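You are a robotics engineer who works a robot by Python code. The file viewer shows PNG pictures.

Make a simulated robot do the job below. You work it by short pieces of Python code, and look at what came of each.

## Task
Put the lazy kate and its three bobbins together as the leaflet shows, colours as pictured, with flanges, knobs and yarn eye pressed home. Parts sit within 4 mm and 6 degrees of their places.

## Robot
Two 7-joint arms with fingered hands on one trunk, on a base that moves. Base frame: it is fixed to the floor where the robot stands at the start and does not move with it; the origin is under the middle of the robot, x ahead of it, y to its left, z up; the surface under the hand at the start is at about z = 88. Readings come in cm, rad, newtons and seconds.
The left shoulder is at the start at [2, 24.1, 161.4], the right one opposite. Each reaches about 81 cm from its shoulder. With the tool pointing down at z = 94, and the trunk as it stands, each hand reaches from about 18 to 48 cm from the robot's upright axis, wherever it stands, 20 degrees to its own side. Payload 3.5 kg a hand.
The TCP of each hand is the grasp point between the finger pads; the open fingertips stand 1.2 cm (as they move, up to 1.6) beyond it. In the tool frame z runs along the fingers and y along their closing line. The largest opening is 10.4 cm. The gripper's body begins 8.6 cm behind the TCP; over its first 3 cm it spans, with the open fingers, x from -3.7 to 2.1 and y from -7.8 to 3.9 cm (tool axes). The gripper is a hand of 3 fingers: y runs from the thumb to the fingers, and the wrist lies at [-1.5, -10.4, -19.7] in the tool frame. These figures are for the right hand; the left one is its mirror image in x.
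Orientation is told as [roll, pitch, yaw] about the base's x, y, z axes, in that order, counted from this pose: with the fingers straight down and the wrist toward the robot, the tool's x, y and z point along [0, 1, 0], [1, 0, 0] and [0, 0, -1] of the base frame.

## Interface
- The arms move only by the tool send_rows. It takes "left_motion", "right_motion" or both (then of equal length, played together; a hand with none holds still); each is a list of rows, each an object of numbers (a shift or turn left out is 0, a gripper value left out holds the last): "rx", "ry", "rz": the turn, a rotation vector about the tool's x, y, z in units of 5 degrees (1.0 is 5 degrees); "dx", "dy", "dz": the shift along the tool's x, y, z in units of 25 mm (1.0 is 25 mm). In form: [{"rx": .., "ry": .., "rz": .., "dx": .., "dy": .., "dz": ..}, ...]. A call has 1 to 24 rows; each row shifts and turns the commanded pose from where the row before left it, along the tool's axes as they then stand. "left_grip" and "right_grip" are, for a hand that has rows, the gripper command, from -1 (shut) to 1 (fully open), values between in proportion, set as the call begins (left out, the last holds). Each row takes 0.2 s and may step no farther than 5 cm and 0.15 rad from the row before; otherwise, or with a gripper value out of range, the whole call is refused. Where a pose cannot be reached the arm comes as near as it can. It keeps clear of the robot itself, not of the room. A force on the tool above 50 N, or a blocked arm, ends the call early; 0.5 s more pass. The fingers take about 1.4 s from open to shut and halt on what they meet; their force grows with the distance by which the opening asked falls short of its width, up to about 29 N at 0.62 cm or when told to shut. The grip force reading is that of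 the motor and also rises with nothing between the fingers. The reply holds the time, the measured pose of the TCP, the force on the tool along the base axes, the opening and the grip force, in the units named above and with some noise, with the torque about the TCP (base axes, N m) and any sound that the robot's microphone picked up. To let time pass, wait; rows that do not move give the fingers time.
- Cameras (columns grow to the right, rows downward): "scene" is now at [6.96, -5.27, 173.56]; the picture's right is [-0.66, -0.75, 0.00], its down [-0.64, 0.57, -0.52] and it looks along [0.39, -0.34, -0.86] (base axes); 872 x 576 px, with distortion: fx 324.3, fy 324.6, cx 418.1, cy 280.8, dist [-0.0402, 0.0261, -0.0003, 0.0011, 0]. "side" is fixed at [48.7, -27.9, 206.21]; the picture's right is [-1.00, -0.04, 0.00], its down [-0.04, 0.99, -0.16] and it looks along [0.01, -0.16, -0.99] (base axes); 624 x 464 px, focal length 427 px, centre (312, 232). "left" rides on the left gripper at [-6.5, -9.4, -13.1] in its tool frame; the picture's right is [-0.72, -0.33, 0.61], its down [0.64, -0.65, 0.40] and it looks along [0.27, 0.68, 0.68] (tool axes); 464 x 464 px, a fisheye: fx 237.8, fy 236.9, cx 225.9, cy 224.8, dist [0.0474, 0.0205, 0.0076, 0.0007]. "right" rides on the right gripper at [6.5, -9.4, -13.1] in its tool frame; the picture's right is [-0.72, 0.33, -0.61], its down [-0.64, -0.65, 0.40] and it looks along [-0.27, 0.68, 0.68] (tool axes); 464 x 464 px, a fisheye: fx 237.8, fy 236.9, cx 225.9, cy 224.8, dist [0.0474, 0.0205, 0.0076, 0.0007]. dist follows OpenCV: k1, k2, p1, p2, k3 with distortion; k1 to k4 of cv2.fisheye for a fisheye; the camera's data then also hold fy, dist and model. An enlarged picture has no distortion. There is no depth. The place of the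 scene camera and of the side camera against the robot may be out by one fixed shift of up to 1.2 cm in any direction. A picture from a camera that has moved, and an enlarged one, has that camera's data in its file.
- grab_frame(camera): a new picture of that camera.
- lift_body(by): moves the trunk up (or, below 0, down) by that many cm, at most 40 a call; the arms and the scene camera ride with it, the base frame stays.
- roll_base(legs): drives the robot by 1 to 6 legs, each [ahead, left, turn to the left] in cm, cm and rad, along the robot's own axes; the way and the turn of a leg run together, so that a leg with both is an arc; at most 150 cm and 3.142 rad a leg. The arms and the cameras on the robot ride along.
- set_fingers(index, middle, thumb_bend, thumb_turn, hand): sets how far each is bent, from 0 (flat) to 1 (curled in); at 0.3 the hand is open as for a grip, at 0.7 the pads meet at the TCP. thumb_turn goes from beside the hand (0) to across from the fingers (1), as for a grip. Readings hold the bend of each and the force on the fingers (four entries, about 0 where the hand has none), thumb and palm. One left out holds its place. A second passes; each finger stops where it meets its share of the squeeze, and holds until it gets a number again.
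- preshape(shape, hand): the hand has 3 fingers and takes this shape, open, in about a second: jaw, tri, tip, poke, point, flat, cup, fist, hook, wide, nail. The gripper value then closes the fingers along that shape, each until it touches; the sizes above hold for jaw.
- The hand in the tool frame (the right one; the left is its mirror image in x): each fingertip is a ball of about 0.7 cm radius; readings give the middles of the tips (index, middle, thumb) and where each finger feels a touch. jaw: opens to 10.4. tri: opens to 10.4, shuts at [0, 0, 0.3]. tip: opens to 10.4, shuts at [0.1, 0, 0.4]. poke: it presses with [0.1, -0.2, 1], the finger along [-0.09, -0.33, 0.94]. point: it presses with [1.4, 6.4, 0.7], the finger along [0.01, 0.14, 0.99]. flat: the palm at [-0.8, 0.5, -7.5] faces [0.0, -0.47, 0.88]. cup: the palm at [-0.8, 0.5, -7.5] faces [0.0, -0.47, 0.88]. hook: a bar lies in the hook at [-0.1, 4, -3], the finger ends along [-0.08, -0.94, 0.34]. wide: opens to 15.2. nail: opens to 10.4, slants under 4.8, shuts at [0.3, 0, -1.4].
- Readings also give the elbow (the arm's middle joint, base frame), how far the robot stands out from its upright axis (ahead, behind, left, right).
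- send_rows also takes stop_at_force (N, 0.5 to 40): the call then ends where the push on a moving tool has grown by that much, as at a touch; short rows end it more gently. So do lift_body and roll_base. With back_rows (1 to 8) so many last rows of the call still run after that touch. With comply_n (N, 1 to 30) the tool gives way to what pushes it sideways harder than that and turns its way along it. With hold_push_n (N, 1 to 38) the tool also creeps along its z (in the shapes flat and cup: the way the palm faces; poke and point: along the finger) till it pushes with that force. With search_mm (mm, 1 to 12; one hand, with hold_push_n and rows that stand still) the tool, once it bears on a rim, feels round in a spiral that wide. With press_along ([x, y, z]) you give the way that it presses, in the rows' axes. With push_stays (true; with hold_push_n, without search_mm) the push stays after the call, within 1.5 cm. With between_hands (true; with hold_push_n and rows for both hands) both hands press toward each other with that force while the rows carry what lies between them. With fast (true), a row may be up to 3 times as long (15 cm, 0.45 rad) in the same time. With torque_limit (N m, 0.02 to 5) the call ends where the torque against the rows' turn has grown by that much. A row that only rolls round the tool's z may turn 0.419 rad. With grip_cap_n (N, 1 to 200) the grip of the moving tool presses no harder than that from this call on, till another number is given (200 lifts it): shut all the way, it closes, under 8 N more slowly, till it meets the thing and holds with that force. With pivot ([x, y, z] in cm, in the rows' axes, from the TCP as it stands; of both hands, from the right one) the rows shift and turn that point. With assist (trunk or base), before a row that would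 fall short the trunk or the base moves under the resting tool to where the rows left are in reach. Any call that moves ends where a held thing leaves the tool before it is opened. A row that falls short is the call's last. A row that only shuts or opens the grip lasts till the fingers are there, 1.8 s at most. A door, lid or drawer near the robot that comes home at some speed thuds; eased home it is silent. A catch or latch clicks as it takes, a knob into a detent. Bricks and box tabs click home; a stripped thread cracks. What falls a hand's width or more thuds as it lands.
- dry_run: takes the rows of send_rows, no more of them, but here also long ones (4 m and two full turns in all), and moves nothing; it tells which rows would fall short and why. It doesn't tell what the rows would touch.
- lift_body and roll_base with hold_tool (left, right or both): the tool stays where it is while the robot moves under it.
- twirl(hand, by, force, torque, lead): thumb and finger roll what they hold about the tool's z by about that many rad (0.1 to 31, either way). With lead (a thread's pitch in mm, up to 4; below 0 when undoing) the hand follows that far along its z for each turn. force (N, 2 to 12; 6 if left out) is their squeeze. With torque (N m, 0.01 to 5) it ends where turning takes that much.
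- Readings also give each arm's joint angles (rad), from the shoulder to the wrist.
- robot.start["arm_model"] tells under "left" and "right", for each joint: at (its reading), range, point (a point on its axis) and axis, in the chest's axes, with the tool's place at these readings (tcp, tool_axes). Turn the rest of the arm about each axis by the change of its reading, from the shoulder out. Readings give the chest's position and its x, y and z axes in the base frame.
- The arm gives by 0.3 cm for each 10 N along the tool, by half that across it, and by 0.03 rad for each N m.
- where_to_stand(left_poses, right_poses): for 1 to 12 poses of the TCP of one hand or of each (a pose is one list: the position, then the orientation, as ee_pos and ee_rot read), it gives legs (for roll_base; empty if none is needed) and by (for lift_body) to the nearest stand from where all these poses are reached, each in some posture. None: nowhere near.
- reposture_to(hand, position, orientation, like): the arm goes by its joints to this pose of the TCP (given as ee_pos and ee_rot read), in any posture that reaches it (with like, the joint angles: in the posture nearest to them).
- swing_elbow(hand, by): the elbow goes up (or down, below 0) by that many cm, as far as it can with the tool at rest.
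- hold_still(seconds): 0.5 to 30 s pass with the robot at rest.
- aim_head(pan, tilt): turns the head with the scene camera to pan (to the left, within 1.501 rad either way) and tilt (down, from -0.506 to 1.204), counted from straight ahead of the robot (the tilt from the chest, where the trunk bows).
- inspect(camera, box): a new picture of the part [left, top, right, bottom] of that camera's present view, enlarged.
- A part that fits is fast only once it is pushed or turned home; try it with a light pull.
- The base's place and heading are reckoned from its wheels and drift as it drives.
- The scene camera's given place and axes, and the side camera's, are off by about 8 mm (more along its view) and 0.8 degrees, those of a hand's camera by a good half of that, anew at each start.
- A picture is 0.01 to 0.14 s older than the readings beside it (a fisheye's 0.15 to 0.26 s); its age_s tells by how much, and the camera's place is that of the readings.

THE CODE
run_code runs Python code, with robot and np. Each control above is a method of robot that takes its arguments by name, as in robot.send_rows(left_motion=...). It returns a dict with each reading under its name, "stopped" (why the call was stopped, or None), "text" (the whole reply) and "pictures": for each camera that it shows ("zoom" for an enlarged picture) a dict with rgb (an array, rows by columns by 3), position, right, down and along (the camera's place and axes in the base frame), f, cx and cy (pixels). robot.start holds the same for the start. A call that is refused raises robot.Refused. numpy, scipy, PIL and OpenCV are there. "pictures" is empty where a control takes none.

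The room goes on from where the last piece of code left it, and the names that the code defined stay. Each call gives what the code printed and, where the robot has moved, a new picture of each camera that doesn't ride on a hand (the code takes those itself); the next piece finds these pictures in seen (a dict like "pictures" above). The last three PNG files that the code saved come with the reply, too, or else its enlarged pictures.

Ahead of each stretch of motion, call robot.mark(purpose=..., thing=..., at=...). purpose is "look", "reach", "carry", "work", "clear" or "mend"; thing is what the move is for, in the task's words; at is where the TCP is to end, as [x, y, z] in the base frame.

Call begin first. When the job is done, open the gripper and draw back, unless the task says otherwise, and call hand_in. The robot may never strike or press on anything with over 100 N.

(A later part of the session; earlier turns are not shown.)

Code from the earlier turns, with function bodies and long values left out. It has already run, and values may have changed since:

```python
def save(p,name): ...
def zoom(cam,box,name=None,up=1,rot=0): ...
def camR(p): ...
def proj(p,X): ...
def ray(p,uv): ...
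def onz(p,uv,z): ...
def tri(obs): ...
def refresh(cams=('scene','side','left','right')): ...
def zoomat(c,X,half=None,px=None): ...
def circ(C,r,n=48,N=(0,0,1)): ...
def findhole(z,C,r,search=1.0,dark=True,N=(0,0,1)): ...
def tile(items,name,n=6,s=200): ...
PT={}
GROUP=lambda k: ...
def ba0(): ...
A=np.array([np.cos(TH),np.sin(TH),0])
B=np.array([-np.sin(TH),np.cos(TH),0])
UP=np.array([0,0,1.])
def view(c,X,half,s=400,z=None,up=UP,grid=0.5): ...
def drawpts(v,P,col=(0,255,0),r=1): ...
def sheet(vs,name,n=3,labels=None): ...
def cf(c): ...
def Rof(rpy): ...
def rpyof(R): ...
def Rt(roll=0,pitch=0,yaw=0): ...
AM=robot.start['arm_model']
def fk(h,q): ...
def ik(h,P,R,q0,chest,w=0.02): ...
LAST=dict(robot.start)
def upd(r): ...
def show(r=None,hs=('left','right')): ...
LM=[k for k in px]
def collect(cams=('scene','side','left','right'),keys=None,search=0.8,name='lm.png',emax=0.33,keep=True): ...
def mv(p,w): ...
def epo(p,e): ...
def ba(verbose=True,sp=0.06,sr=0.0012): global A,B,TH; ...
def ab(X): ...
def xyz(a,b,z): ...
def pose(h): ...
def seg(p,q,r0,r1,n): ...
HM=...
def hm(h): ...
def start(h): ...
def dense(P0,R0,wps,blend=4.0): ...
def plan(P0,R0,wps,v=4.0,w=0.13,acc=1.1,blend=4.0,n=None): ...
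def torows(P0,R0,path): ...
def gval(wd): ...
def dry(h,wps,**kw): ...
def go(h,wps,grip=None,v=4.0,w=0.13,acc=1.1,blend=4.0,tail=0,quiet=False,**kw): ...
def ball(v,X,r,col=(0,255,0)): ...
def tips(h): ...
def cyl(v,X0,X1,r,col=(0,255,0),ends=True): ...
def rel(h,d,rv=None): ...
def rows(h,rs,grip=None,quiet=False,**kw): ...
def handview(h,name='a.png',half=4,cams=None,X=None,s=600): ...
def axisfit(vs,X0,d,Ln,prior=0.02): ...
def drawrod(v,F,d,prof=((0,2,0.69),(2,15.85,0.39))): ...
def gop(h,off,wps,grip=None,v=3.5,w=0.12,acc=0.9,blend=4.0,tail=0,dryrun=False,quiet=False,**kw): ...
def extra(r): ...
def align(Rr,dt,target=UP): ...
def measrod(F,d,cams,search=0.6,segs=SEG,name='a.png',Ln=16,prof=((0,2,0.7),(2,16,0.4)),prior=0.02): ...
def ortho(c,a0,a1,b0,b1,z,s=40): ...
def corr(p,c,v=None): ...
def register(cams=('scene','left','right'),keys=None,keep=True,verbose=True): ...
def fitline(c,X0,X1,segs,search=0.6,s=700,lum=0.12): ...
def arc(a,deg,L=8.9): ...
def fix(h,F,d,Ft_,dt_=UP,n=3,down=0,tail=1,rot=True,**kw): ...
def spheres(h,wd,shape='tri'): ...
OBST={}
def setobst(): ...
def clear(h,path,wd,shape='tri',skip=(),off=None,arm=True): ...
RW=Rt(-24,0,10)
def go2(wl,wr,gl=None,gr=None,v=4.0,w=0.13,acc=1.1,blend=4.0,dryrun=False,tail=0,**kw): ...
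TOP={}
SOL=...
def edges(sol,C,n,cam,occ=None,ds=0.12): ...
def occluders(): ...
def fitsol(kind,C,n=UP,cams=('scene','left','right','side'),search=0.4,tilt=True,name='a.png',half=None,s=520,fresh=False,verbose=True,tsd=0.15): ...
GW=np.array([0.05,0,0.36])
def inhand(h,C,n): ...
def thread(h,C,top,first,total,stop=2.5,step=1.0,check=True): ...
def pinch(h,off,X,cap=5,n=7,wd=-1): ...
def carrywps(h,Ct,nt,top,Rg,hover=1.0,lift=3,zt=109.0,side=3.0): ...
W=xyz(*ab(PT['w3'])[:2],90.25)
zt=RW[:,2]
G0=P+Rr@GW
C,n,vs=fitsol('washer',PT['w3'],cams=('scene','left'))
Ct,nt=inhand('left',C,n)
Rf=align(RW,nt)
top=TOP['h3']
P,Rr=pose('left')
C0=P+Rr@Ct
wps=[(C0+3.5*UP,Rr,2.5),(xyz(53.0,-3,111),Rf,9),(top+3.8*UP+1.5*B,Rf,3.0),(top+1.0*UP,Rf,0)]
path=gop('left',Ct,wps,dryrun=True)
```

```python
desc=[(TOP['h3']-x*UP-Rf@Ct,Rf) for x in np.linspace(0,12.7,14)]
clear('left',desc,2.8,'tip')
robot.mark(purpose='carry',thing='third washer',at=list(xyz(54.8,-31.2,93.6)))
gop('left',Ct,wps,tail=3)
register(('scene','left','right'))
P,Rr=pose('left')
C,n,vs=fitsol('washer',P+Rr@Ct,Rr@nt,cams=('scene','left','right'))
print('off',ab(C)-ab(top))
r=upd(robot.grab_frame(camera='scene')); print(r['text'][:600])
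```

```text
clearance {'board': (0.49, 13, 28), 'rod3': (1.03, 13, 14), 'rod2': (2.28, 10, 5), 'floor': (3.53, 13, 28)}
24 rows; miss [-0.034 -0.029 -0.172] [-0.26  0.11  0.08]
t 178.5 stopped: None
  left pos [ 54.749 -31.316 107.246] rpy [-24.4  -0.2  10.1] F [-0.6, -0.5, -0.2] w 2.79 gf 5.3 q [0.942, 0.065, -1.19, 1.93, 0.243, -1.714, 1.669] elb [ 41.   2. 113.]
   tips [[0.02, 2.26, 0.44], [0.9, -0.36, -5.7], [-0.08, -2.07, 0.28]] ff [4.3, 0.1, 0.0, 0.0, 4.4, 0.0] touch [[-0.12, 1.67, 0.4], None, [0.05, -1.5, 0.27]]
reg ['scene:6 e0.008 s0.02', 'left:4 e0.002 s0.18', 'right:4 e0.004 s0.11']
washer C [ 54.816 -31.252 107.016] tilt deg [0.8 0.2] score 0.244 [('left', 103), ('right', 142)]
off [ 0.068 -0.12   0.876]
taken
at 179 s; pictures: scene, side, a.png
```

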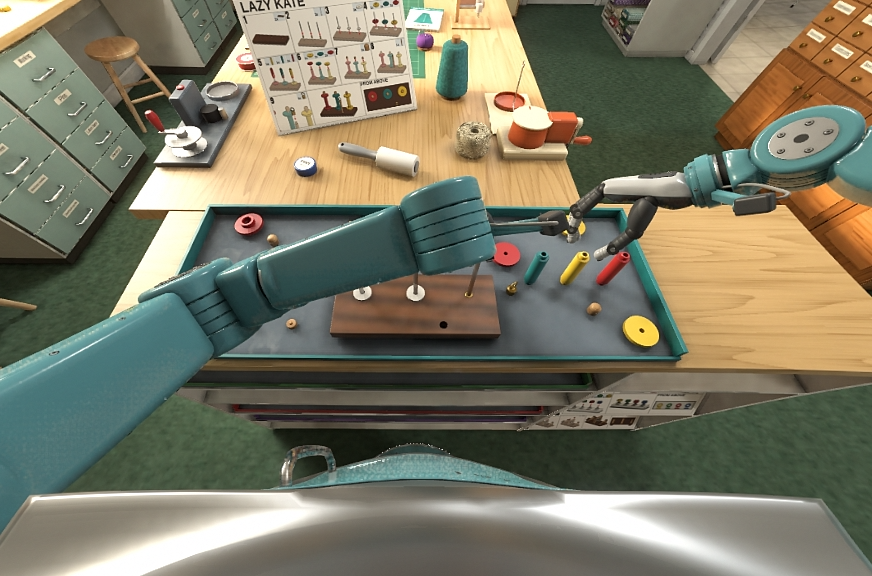

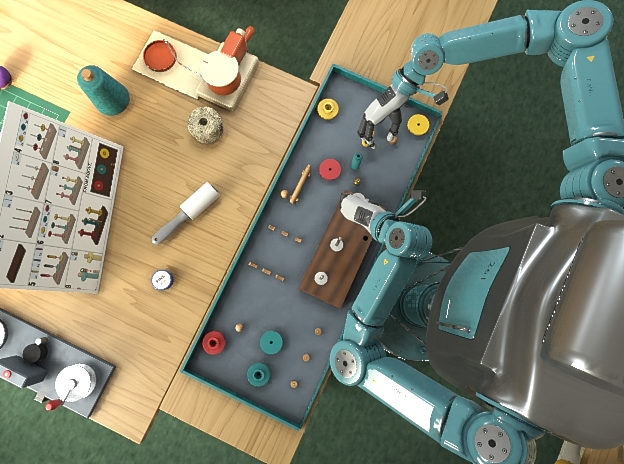

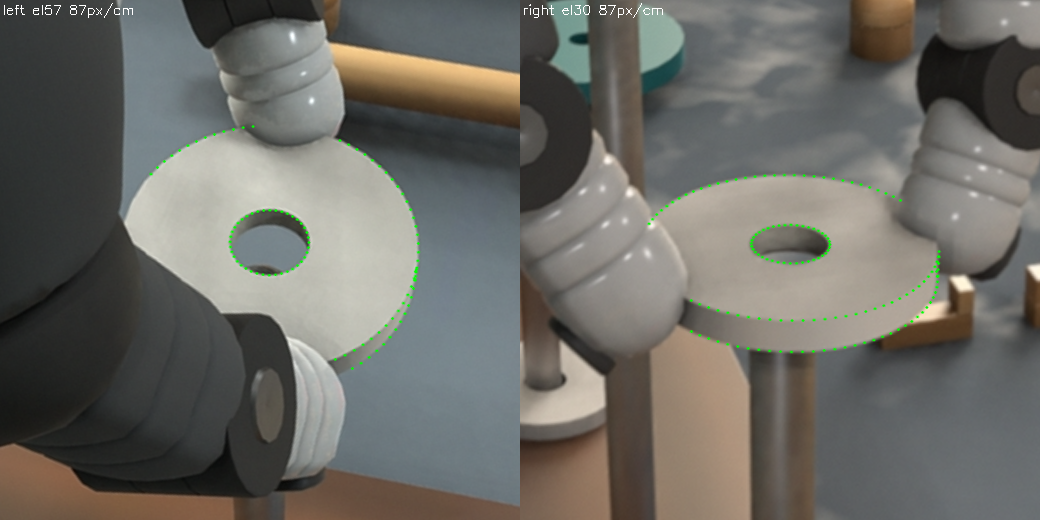

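```python
r=thread('left',C,top,[0.3,0.25,0.3,0.4],ab(C)[2]-93.2,stop=3)
refresh(('left','right','scene'))
X=pose('left')[0]
sheet([view(c,X,4,520) for c in ('left','right')],'a.png',2)
```

```text
t 185.1 stopped: None
  left pos [ 54.892 -31.038  93.396] rpy [-24.2  -0.2  10.1] F [-0.9, -0.9, 1.4] w 2.79 gf 5.2 q [0.754, 0.133, -1.351, 1.709, 0.04, -1.358, 1.754] elb [ 36.   4. 109.]
   tips [[-0.04, 2.12, 0.42], [0.9, -0.36, -5.7], [-0.08, -2.07, 0.28]] ff [4.2, 0.0, 0.0, 0.0, 5.2, 0.0] tq [0.0, 0.02, 0.03]
at 185 s; pictures: scene, side, a.png
```

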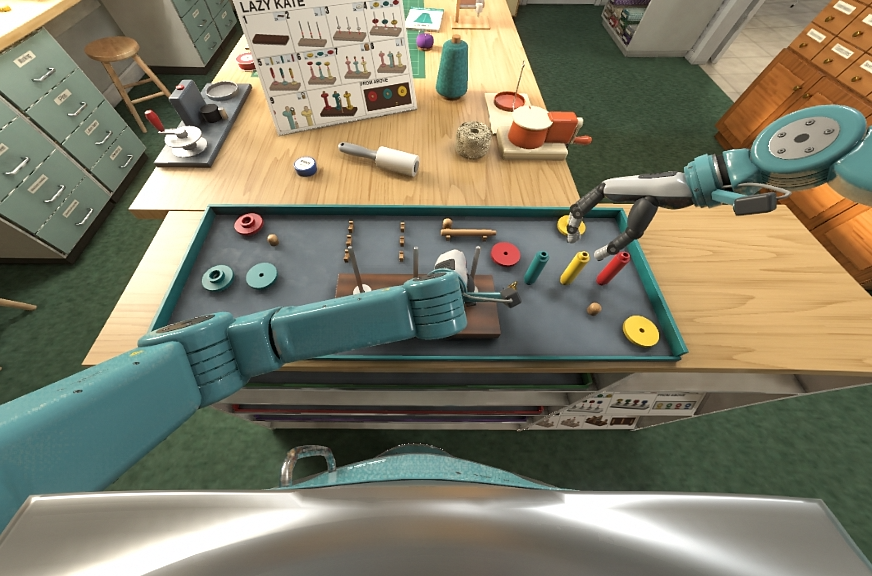

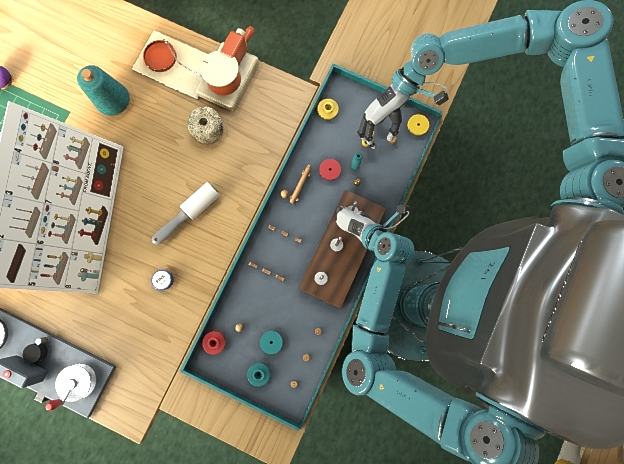

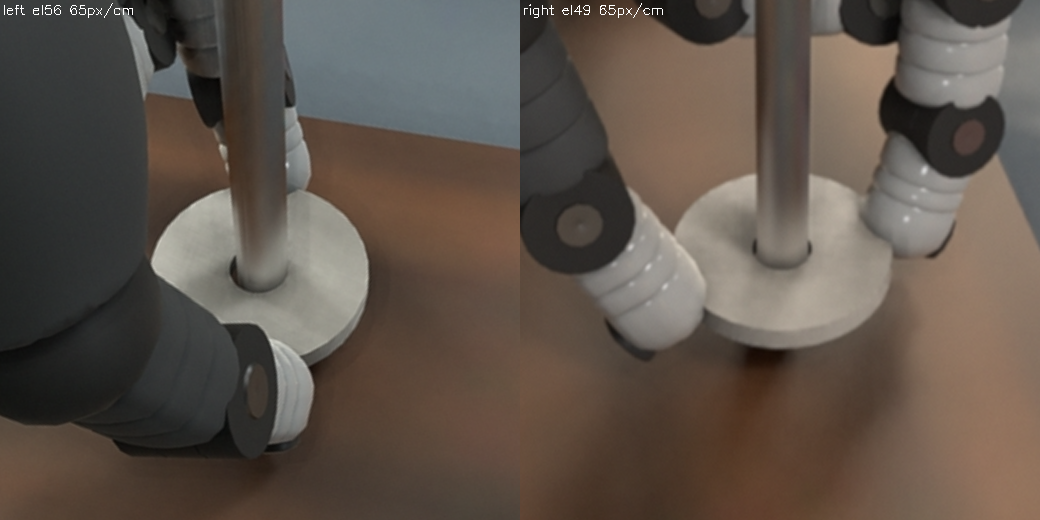

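```python
refresh()
K={'k1':xyz(69.1,10,90.3),'k2':xyz(73.8,-28.1,90.3),'k3':xyz(52.8,-55.6,90.3)}
vs=[]
for k in K:
    for c in ('scene','side','left','right'):
        try: v=view(c,K[k],2.2,380)
        except Exception as e: v=None
        if v is not None: vs.append(v)
sheet(vs,'a.png',4)
vs=[view(c,PT['rL']-UP,8,700) for c in ('scene','side')]
sheet(vs,'b.png',2)
print(AM['left'] if isinstance(AM,dict) and 'left' in AM else AM)
```

```text
{'at': [0.25028, 0.05899, -1.2877, 1.7853, -0.3632, -1.61076, 1.25262], 'range': [[-1.15192, 2.96706], [-0.40143, 2.56563], [-2.56563, 2.56563], [0.03491, 2.51327], [-2.86234, 2.86234], [-2.00713, 2.00713], [-3.00197, 3.00197]], 'point': [[2.0, 17.35, 0.0], [2.0, 24.05, 0.0], [4.24, 24.58, -8.75], [10.27, 23.07, -29.13], [13.15, 14.2, -29.88], [17.42, -3.77, -25.71], [20.73, -3.77, -30.1]], 'axis': [[0.0, -1.0, 0.0], [0.9689, 0.0, 0.2476], [-0.2472, -0.0589, 0.9672], [-0.9262, -0.2788, -0.2537], [-0.2255, 0.9491, -0.22], [-0.7585, -0.3127, -0.5718], [-0.602, 0.0, 0.7985]], 'slides': [False, False, False, False, False, False, False], 'tcp': [27.87, -5.28, -45.43], 'tool_axes': [[0.0001, 1.0, 0.0001], [1.0, -0.0001, 0.0002], [0.0002, 0.0001, -1.0]]}
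at 185 s; pictures: a.png, b.png
```

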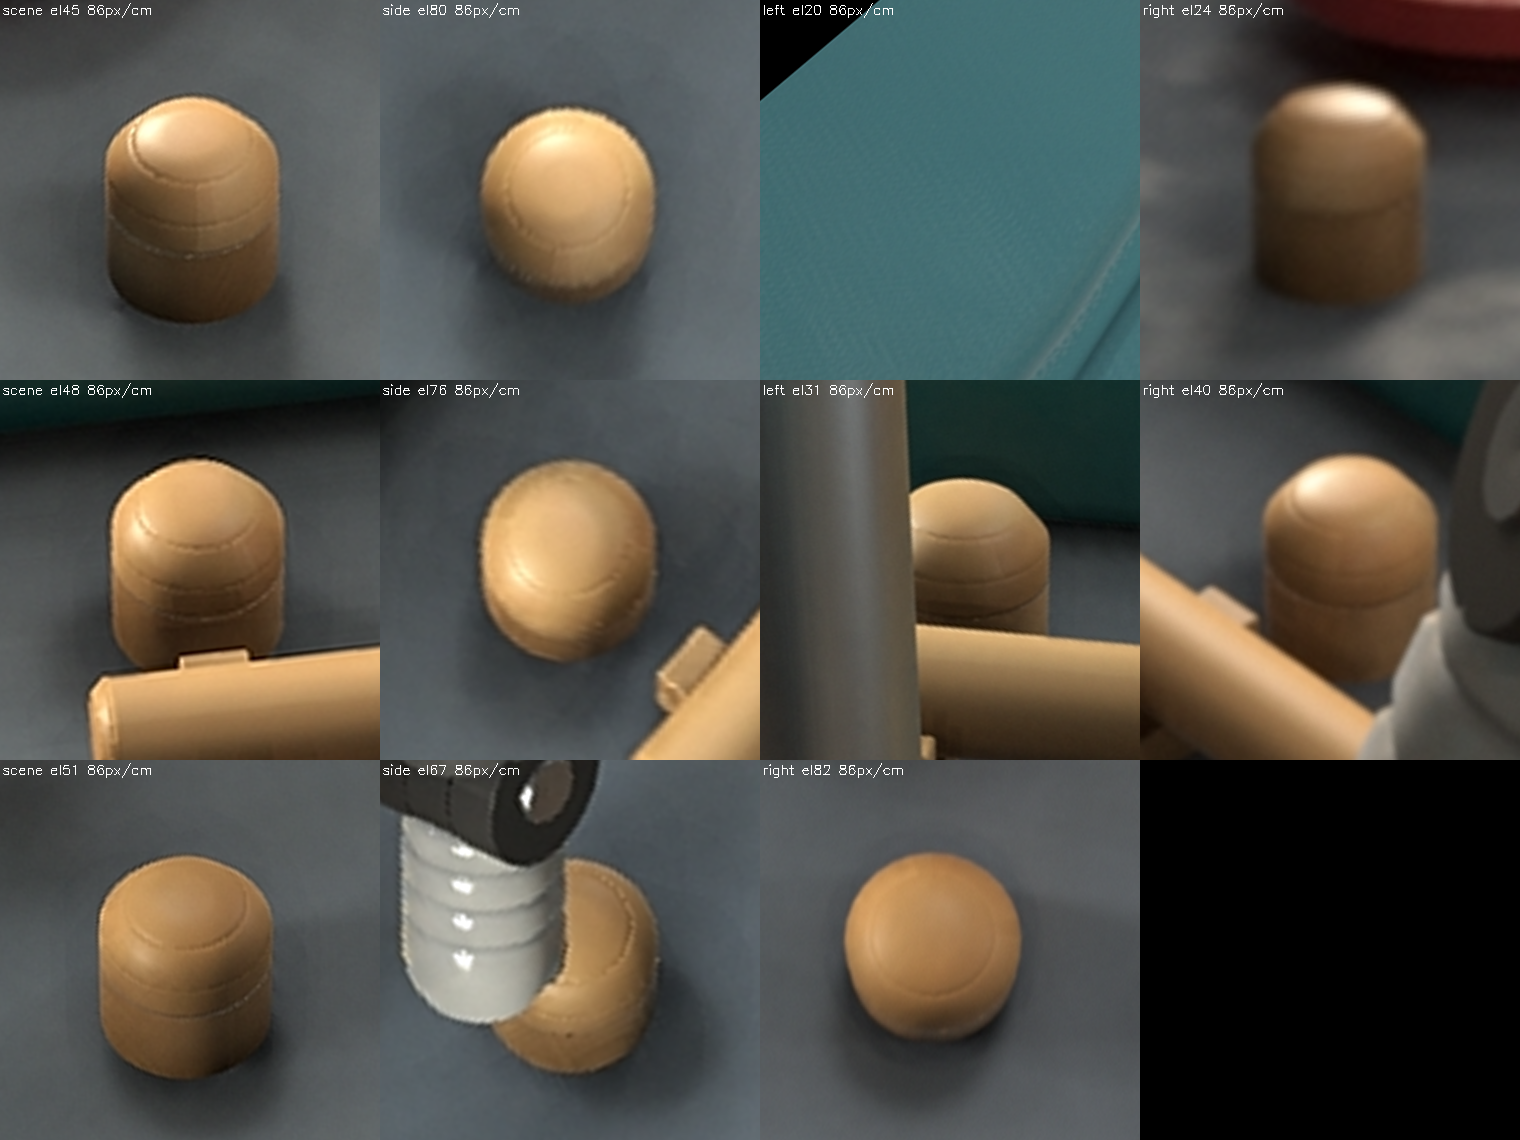

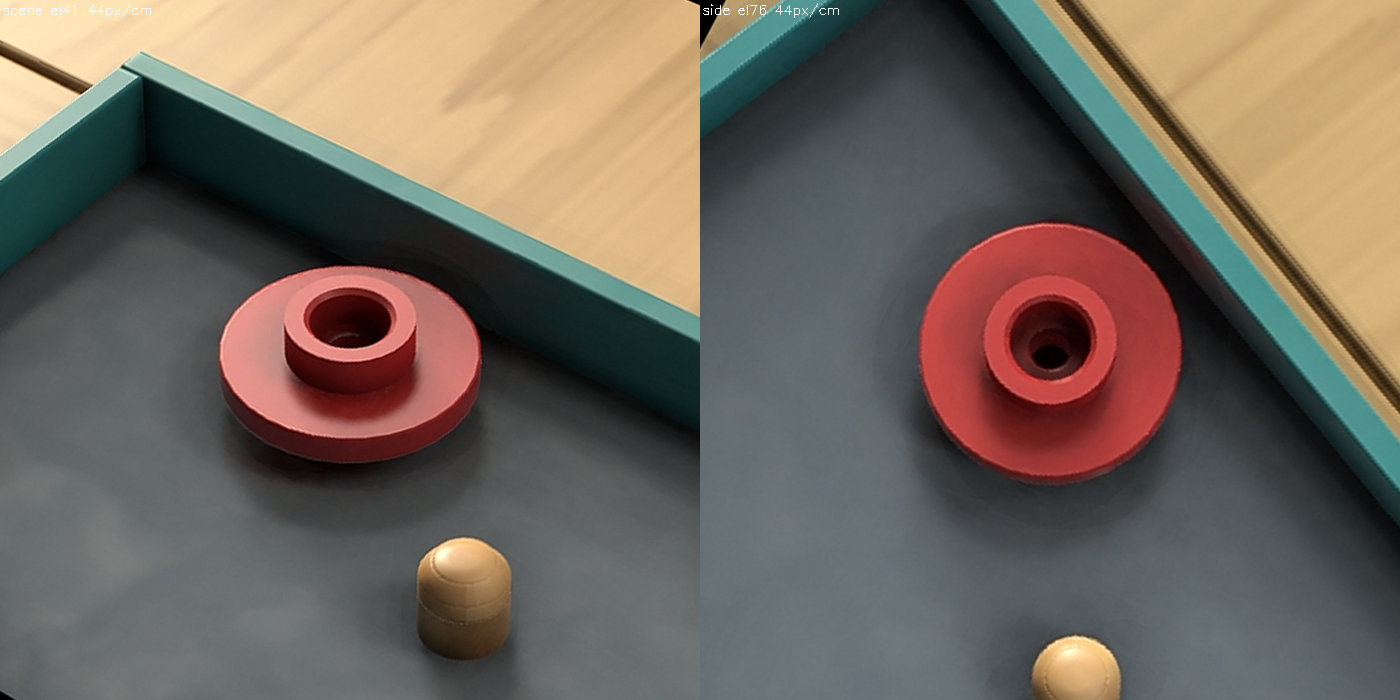

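```python
SOL['knob']={'st':[(-0.65,-0.2,0.68),(-2.2,-0.65,1.0)],'hole':0.0}
register(('scene','left','right'))
allv=[]
for k,cams in (('k1',('scene','side','right')),('k2',('scene','side','right','left')),('k3',('scene','right','side'))):
    C,n,vs=fitsol('knob',K[k]+1.07*UP,cams=cams,tilt=False,name=None,s=380); PT[k]=C; allv+=vs
sheet(allv,'a.png',4)
```

```text
reg ['scene:6 e0.009 s0.04', 'left:3 e0.004 s0.29', 'right:4 e0.004 s0.10']
knob C [68.98   9.894 91.518] tilt deg [0. 0.] score 0.159 [('scene', 169), ('side', 179), ('right', 165)]
knob C [ 73.931 -28.207  91.52 ] tilt deg [0. 0.] score 0.172 [('scene', 171), ('side', 178), ('right', 167), ('left', 165)]
knob C [ 52.783 -55.481  91.529] tilt deg [0. 0.] score 0.181 [('scene', 177), ('right', 174), ('side', 106)]
at 185 s; pictures: a.png
```

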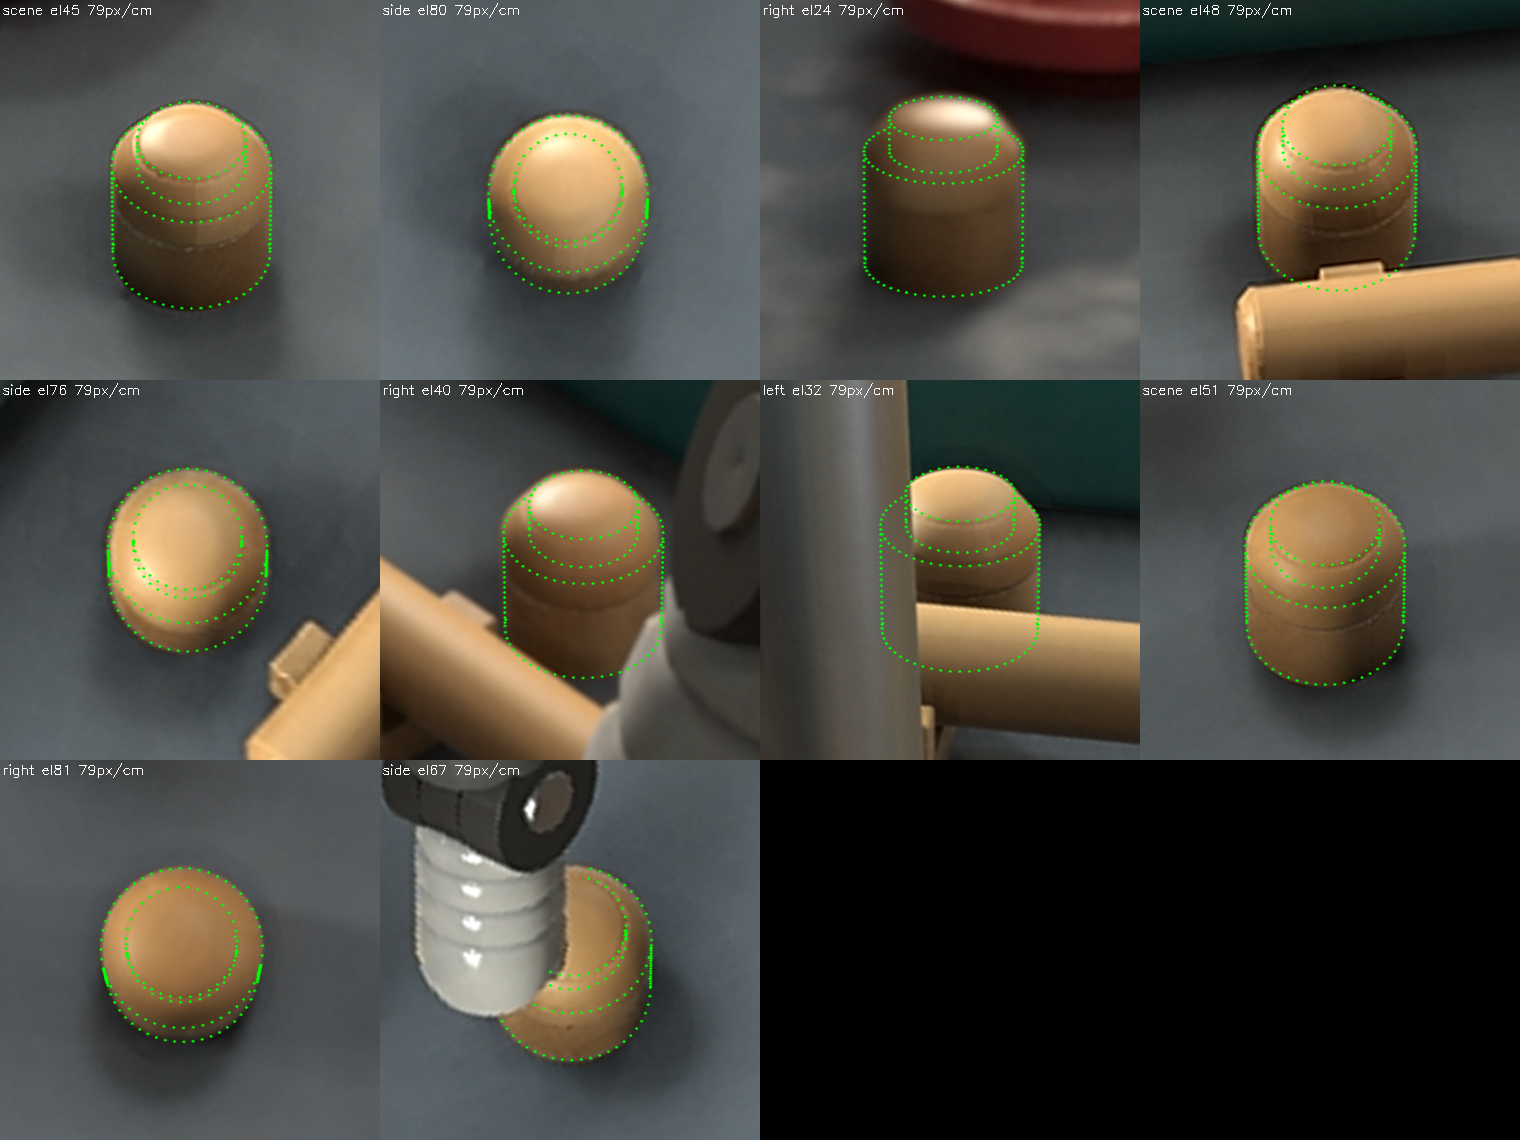

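```python
for k in ('k1','k2','k3'): a_,b_,_=ab(PT[k]); OBST[k]=(a_,b_,89.1,91.5,1.0)
for k in ('tU','rU','yU'): a_,b_,_=ab(PT[k]); OBST[k]=(a_,b_,89.1,90.8,3.0)
for k in ('rL','tL','yL'): a_,b_,_=ab(PT[k]); OBST[k]=(a_,b_,89.1,90.8,3.0); OBST[k+'h']=(a_,b_,89.1,91.8,1.5)
BOX={'board':((46.8,-36.1,89),(59.15,-6.1,92.14)),'back':((77.05,-67,89),(77.8,24,92.2)),'floor':((42,-100,80),(170,30,89.2)),'lwall':((43,23.4,89),(77.8,24.2,92.2)),'rwall':((43,-67.2,89),(77.8,-66.4,92.2)),'post':((70.3,-38.8,89),(71.8,-26.6,91.45)),'front':((43.0,-67,89),(43.75,24,89.85))}
def clear(h,path,wd,shape='tri',skip=(),arm=True,lim=3,pr=True,q=None):
    S=spheres(h,wd,shape); out={}; q=np.array(LAST[h+'_joint angles']) if q is None else q; ch=(np.array(LAST['chest position']),np.array(LAST['chest axes']).T); emax=0
    for i,(P,Rr) in enumerate(path):
        X=np.array([ab(x) for x in P+S[:,:3]@Rr.T]); rad=S[:,3]
        if arm:
            q,e,pts=ik(h,P,Rr,q,ch); emax=max(emax,np.max(e)); fa=np.array([ab(pts[5]+(pts[3]-pts[5])*t) for t in np.linspace(0.15,1,8)]); X=np.vstack([X,fa]); rad=np.r_[rad,np.full(8,5.0)]
        for k,(a,b,z0,z1,r) in OBST.items():
            if k in skip: continue
            dh=np.maximum(np.hypot(X[:,0]-a,X[:,1]-b)-r,0); dz=np.maximum(np.maximum(X[:,2]-z1,z0-X[:,2]),0); dist=np.hypot(dh,dz)-rad
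            if k not in out or dist.min()<out[k][0]: out[k]=(round(float(dist.min()),2),i,int(dist.argmin()))
        for k,(lo,hi) in BOX.items():
            if k in skip: continue
            dist=np.linalg.norm(np.maximum(np.maximum(np.array(lo)-X,X-np.array(hi)),0),axis=1)-rad
            if k not in out or dist.min()<out[k][0]: out[k]=(round(float(dist.min()),2),i,int(dist.argmin()))
    res={k:v for k,v in sorted(out.items(),key=lambda t:t[1][0]) if v[0]<lim}
    if pr: print('clearance',res,'ik',round(emax,2),np.round(q,2).tolist() if arm else '')
    return res
print(np.round(np.array(HM),1).tolist())
GL=np.array([0.0,0,0.33])
G=xyz(*ab(PT['rL'])[:2],90.43)
q0=np.array([-0.44,0.935,0.145,1.899,1.052,-0.648,0.412])
for yaw in (50,60,70,80,90,100):
    Rg=Rt(-24,0,yaw); print(yaw,end=' ')
    clear('left',[(G-x*Rg[:,2]-Rg@GL,Rg) for x in (6,3,2,1,0)],7.0,'tip',skip=('rL','rLh'),q=q0)
```

```text
[[-1.5, -10.4, -19.7, 5.2], [-1.4, -8.3, -17.0, 4.7], [-1.3, -6.2, -14.2, 4.2], [-1.2, -4.0, -12.0, 3.3], [-1.1, -2.2, -11.0, 3.1], [-0.9, -0.3, -10.0, 2.8], [-0.8, 1.5, -9.0, 2.6], [0.0, -4.8, -10.0, 2.3], [0.0, -4.4, -7.5, 2.0], [0.0, -4.0, -5.0, 1.6], [6.9, -10.4, -14.1, 2.6], [6.9, -10.4, -14.1, 1.2], [4.4, -9.2, -15.0, 1.2], [2.0, -8.0, -16.0, 1.2]]
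50 clearance {'back': (-0.2, 4, 16), 'floor': (0.46, 4, 28), 'k1': (0.81, 4, 30), 'lwall': (1.51, 4, 17)} ik 0.0 [0.51, 0.39, -0.14, 1.26, 0.1, -0.99, 1.1]
60 clearance {'k1': (0.37, 4, 30), 'floor': (0.46, 4, 28), 'back': (0.63, 4, 16), 'lwall': (1.13, 4, 17)} ik 0.0 [0.52, 0.33, -0.14, 1.26, -0.09, -1.07, 1.3]
70 clearance {'k1': (0.42, 4, 30), 'floor': (0.46, 4, 28), 'lwall': (0.9, 4, 17), 'back': (1.48, 4, 14)} ik 0.0 [0.55, 0.28, -0.16, 1.23, -0.23, -1.17, 1.5]
80 clearance {'floor': (0.46, 4, 28), 'lwall': (0.82, 4, 16), 'k1': (0.95, 4, 30), 'back': (2.18, 4, 14)} ik 0.0 [0.6, 0.24, -0.2, 1.16, -0.33, -1.26, 1.69]
90 clearance {'floor': (0.46, 4, 28), 'lwall': (0.83, 4, 16), 'k1': (1.68, 4, 31), 'back': (2.91, 4, 14)} ik 0.0 [0.67, 0.2, -0.24, 1.06, -0.4, -1.36, 1.88]
100 clearance {'floor': (0.46, 4, 28), 'lwall': (1.0, 4, 16), 'back': (2.22, 4, 28), 'k1': (2.46, 4, 31)} ik 0.0 [0.77, 0.17, -0.29, 0.91, -0.43, -1.43, 2.06]
at 185 s; pictures: none, as the robot has not moved
```

```python
Rg=Rt(-24,0,85); zt=Rg[:,2]
P,Rr=pose('left'); G0=P+Rr@GL
wps=[(G0+0.8*B+8*UP,Rr,3),(G0+3.5*B+16*UP+0.5*A,RW,4),(xyz(63,-8,108.5),Rt(-24,0,45),9),(G-7*zt,Rg,4.0),(G-1.2*zt,Rg,0)]
path=gop('left',GL,wps,dryrun=True); clear('left',path,7.2,'tip'); print([ab(p[0]).round(1).tolist() for p in path])
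```

```text
24 rows every row is in reach
clearance {'board': (0.7, 0, 28), 'rL': (0.81, 23, 28), 'lwall': (0.91, 23, 16), 'k1': (1.51, 23, 30), 'floor': (1.55, 23, 28), 'rod2': (1.59, 2, 5), 'rod3': (1.71, 0, 23), 'rLh': (2.11, 23, 14)} ik 0.0 [0.79, 0.52, -0.8, 1.18, 0.08, -1.41, 2.12]
[[54.9, -31.0, 93.9], [54.9, -30.8, 95.3], [54.9, -30.6, 97.6], [54.9, -30.2, 100.8], [55.1, -29.3, 104.2], [55.4, -28.0, 107.3], [56.3, -25.3, 109.2], [57.5, -22.1, 109.2], [58.7, -18.8, 109.1], [59.9, -15.6, 109.0], [61.1, -12.4, 108.7], [62.3, -9.2, 108.2], [63.4, -6.0, 107.4], [64.4, -2.9, 106.3], [65.3, 0.1, 105.0], [66.2, 3.1, 103.5], [67.2, 6.1, 102.1], [68.1, 9.1, 100.7], [69.0, 12.1, 99.2], [70.0, 15.0, 97.6], [71.2, 16.4, 95.2], [72.0, 16.4, 93.3], [72.5, 16.3, 92.2], [72.7, 16.3, 91.8]]
at 185 s; pictures: scene, side
```

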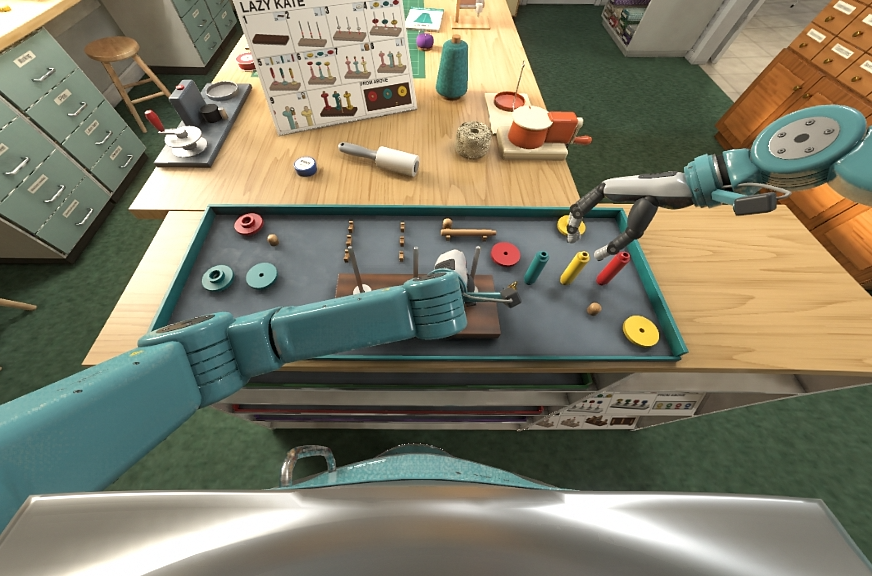

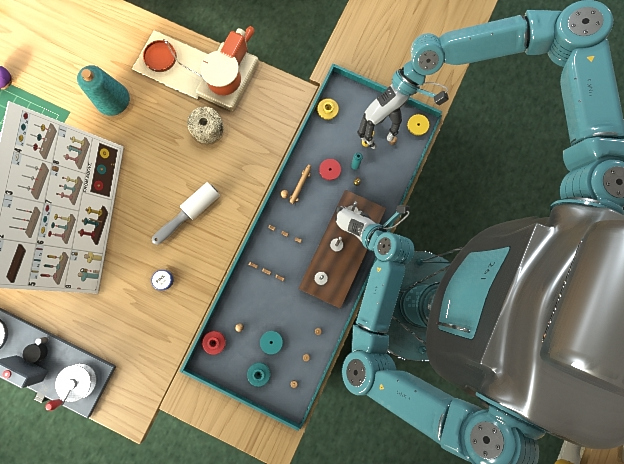

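```python
robot.mark(purpose='clear',thing='third washer',at=list(pose('left')[0]))
rows('left',[{},{}],grip=gval(7.2),quiet=True)
robot.mark(purpose='reach',thing='red lower flange',at=list(G))
wps=[(G0+0.8*B+8*UP,Rr,3),(G0+3.2*B+16.5*UP+0.5*A,RW,4),(xyz(63,-8,109),Rt(-24,0,45),9),(G-7*zt,Rg,4.0),(G-1.2*zt,Rg,0)]
gop('left',GL,wps,tail=2,v=3.8,w=0.13)
print([ab(t) for t in tips('left')])
register(('scene','left','right'))
C,n,vs=fitsol('lower',PT['rL'],cams=('scene','left','side'),tilt=False,half=6.5,s=520)
sheet([view(c,PT['h3'],4,520) for c in ('right','scene')],'b.png',2)
```

```text
25 rows; miss [-0.046  0.034  0.189] [ 0.25 -0.01 -0.07]
t 192.0 stopped: None
  left pos [72.632 16.36  92.016] rpy [-23.9  -0.2  84.9] F [-0.3, 0.1, 0.2] w 7.42 gf 0.1 q [0.801, 0.545, -0.843, 1.21, 0.106, -1.417, 2.14] elb [ 36.  16. 113.]
   tips [[0.02, 4.29, 0.4], [0.83, -0.36, -4.73], [0.03, -4.44, 0.33]] ff [0.0, 0.1, 0.0, 0.0, 0.0, 0.0] touch None
[array([73.155, 20.622, 91.66 ]), array([69.934, 16.222, 96.004]), array([72.345, 11.929, 91.685])]
reg ['scene:7 e0.007 s0.02', 'left:1 e0.001 s0.13', 'right:4 e0.004 s0.11']
lower C [73.338 16.285 91.786] tilt deg [0. 0.] score 0.223 [('scene', 89), ('left', 338), ('side', 309)]
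at 192 s; pictures: scene, side, a.png, b.png
```

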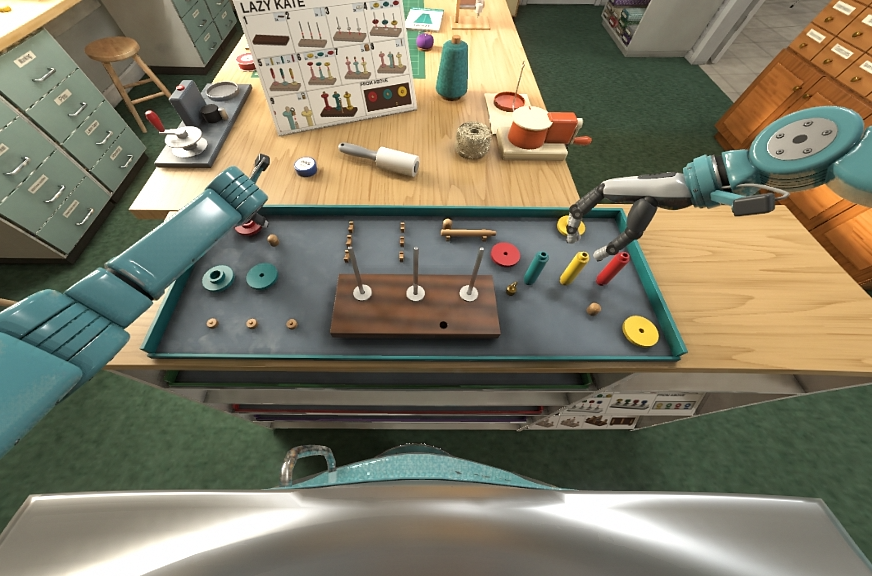

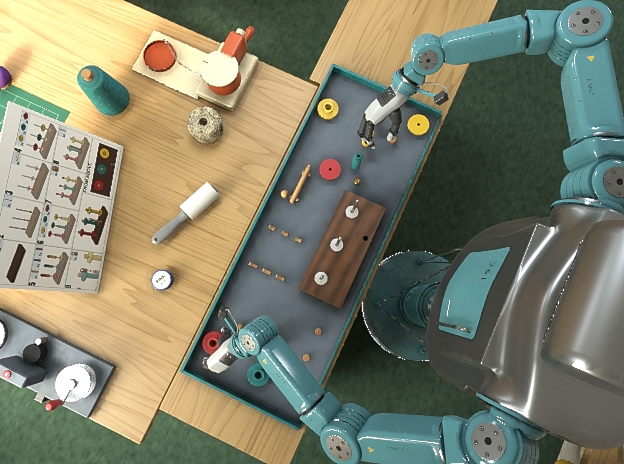

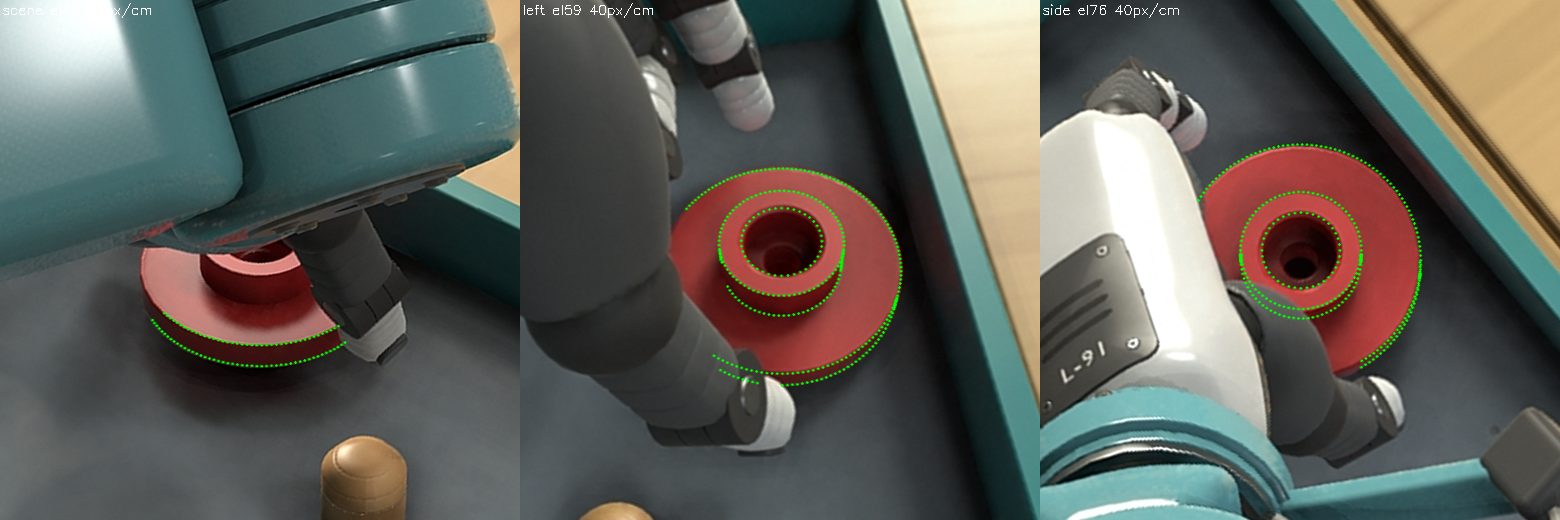

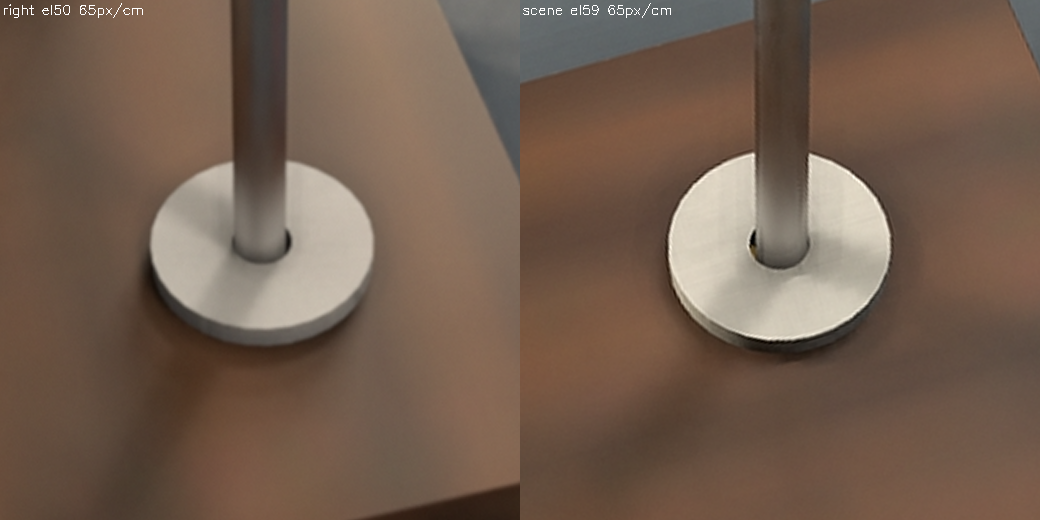

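```python
G=xyz(*ab(C)[:2],90.43); PT['rL']=C
gop('left',GL,[(G,Rg,0)],tail=1,quiet=True)
rows('left',[{}]*7,grip=-1,grip_cap_n=6)
print([ab(t) for t in tips('left')])
register(('scene','left'))
C,n,vs=fitsol('lower',PT['rL'],cams=('scene','left','side'),half=5,s=520)
Ct,nt=inhand('left',C,n); print(Ct,nt)
```

```text
t 195.4 stopped: None
  left pos [73.143 16.36  91.136] rpy [-23.9  -0.2  84.9] F [0.2, 0.2, 0.5] w 5.34 gf 6.0 q [0.808, 0.515, -0.848, 1.141, 0.093, -1.375, 2.143] elb [ 37.  15. 113.]
   tips [[0.13, 3.3, 0.41], [0.84, -0.3, -5.61], [0.0, -3.59, 0.26]] ff [5.3, 0.1, 0.1, 0.1, 5.3, 0.1] tq [0.03, 0.03, 0.01]
[array([73.482, 19.644, 90.722]), array([70.086, 16.311, 95.924]), array([72.93 , 12.775, 90.884])]
reg ['scene:7 e0.006 s0.02', 'left:1 e0.000 s0.04']
lower C [73.479 16.38  91.752] tilt deg [-0.8 -0.6] score 0.212 [('scene', 46), ('left', 279), ('side', 245)]
[-0.553  0.052 -0.427] [-0.393 -0.007 -0.919]
at 195 s; pictures: scene, side, a.png
```

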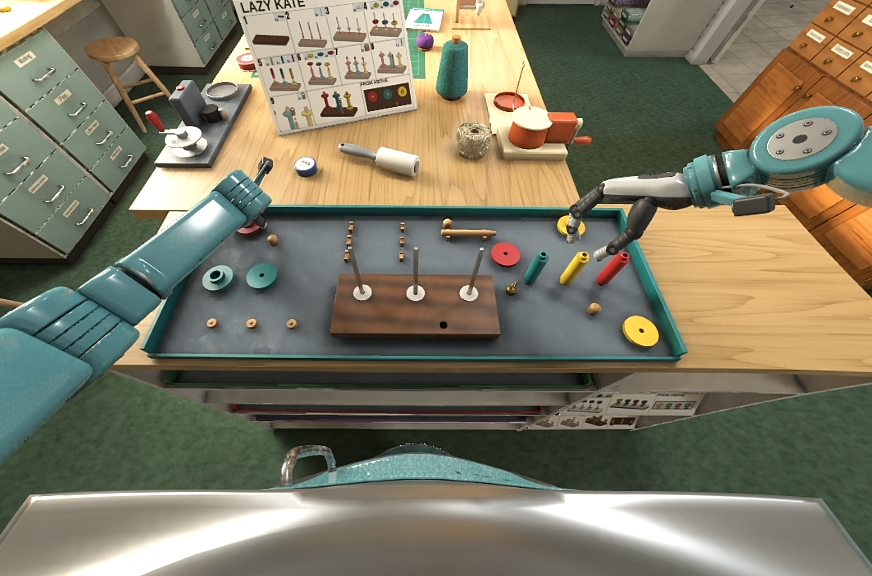

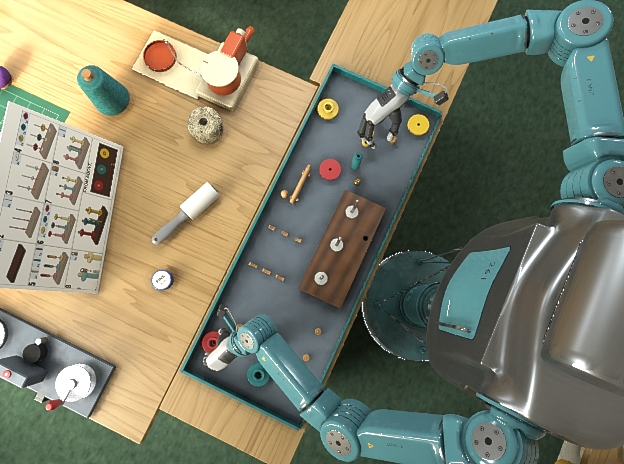

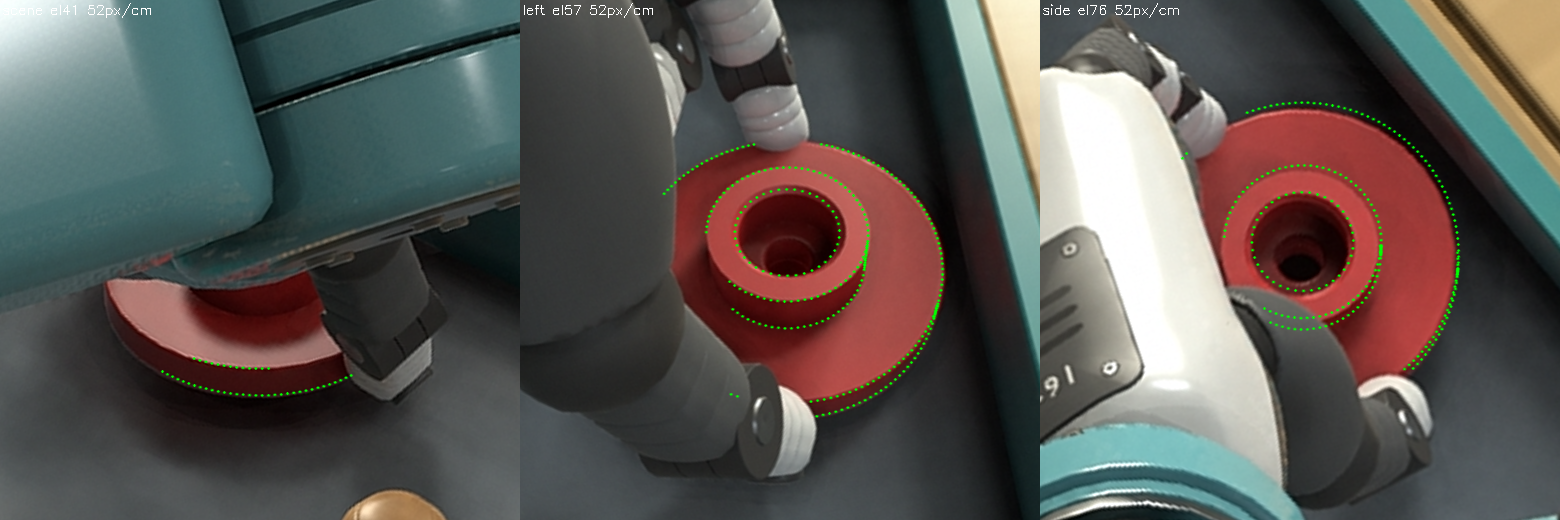

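```python
robot.mark(purpose='mend',thing='red lower flange',at=list(G))
rows('left',[{},rel('left',-0.25*UP+0.1*A),rel('left',-0.2*UP),{},{}],grip=gval(6.5))
print([ab(t) for t in tips('left')])
```

```text
t 197.2 stopped: None
  left pos [73.153 16.462 90.416] rpy [-23.9  -0.2  84.9] F [-0.1, 0.1, -0.8] w 6.96 gf 0.1 q [0.808, 0.506, -0.848, 1.115, 0.089, -1.356, 2.143] elb [ 37.  15. 113.]
   tips [[0.06, 3.92, 0.53], [0.94, -0.42, -4.7], [0.03, -4.12, 0.22]] ff [0.1, 0.0, 0.0, 0.0, 0.1, 0.0] tq [0.01, -0.01, 0.02]
[array([73.659, 20.355, 89.923]), array([70.363, 16.273, 94.331]), array([72.851, 12.354, 90.187])]
at 197 s; pictures: scene, side
```

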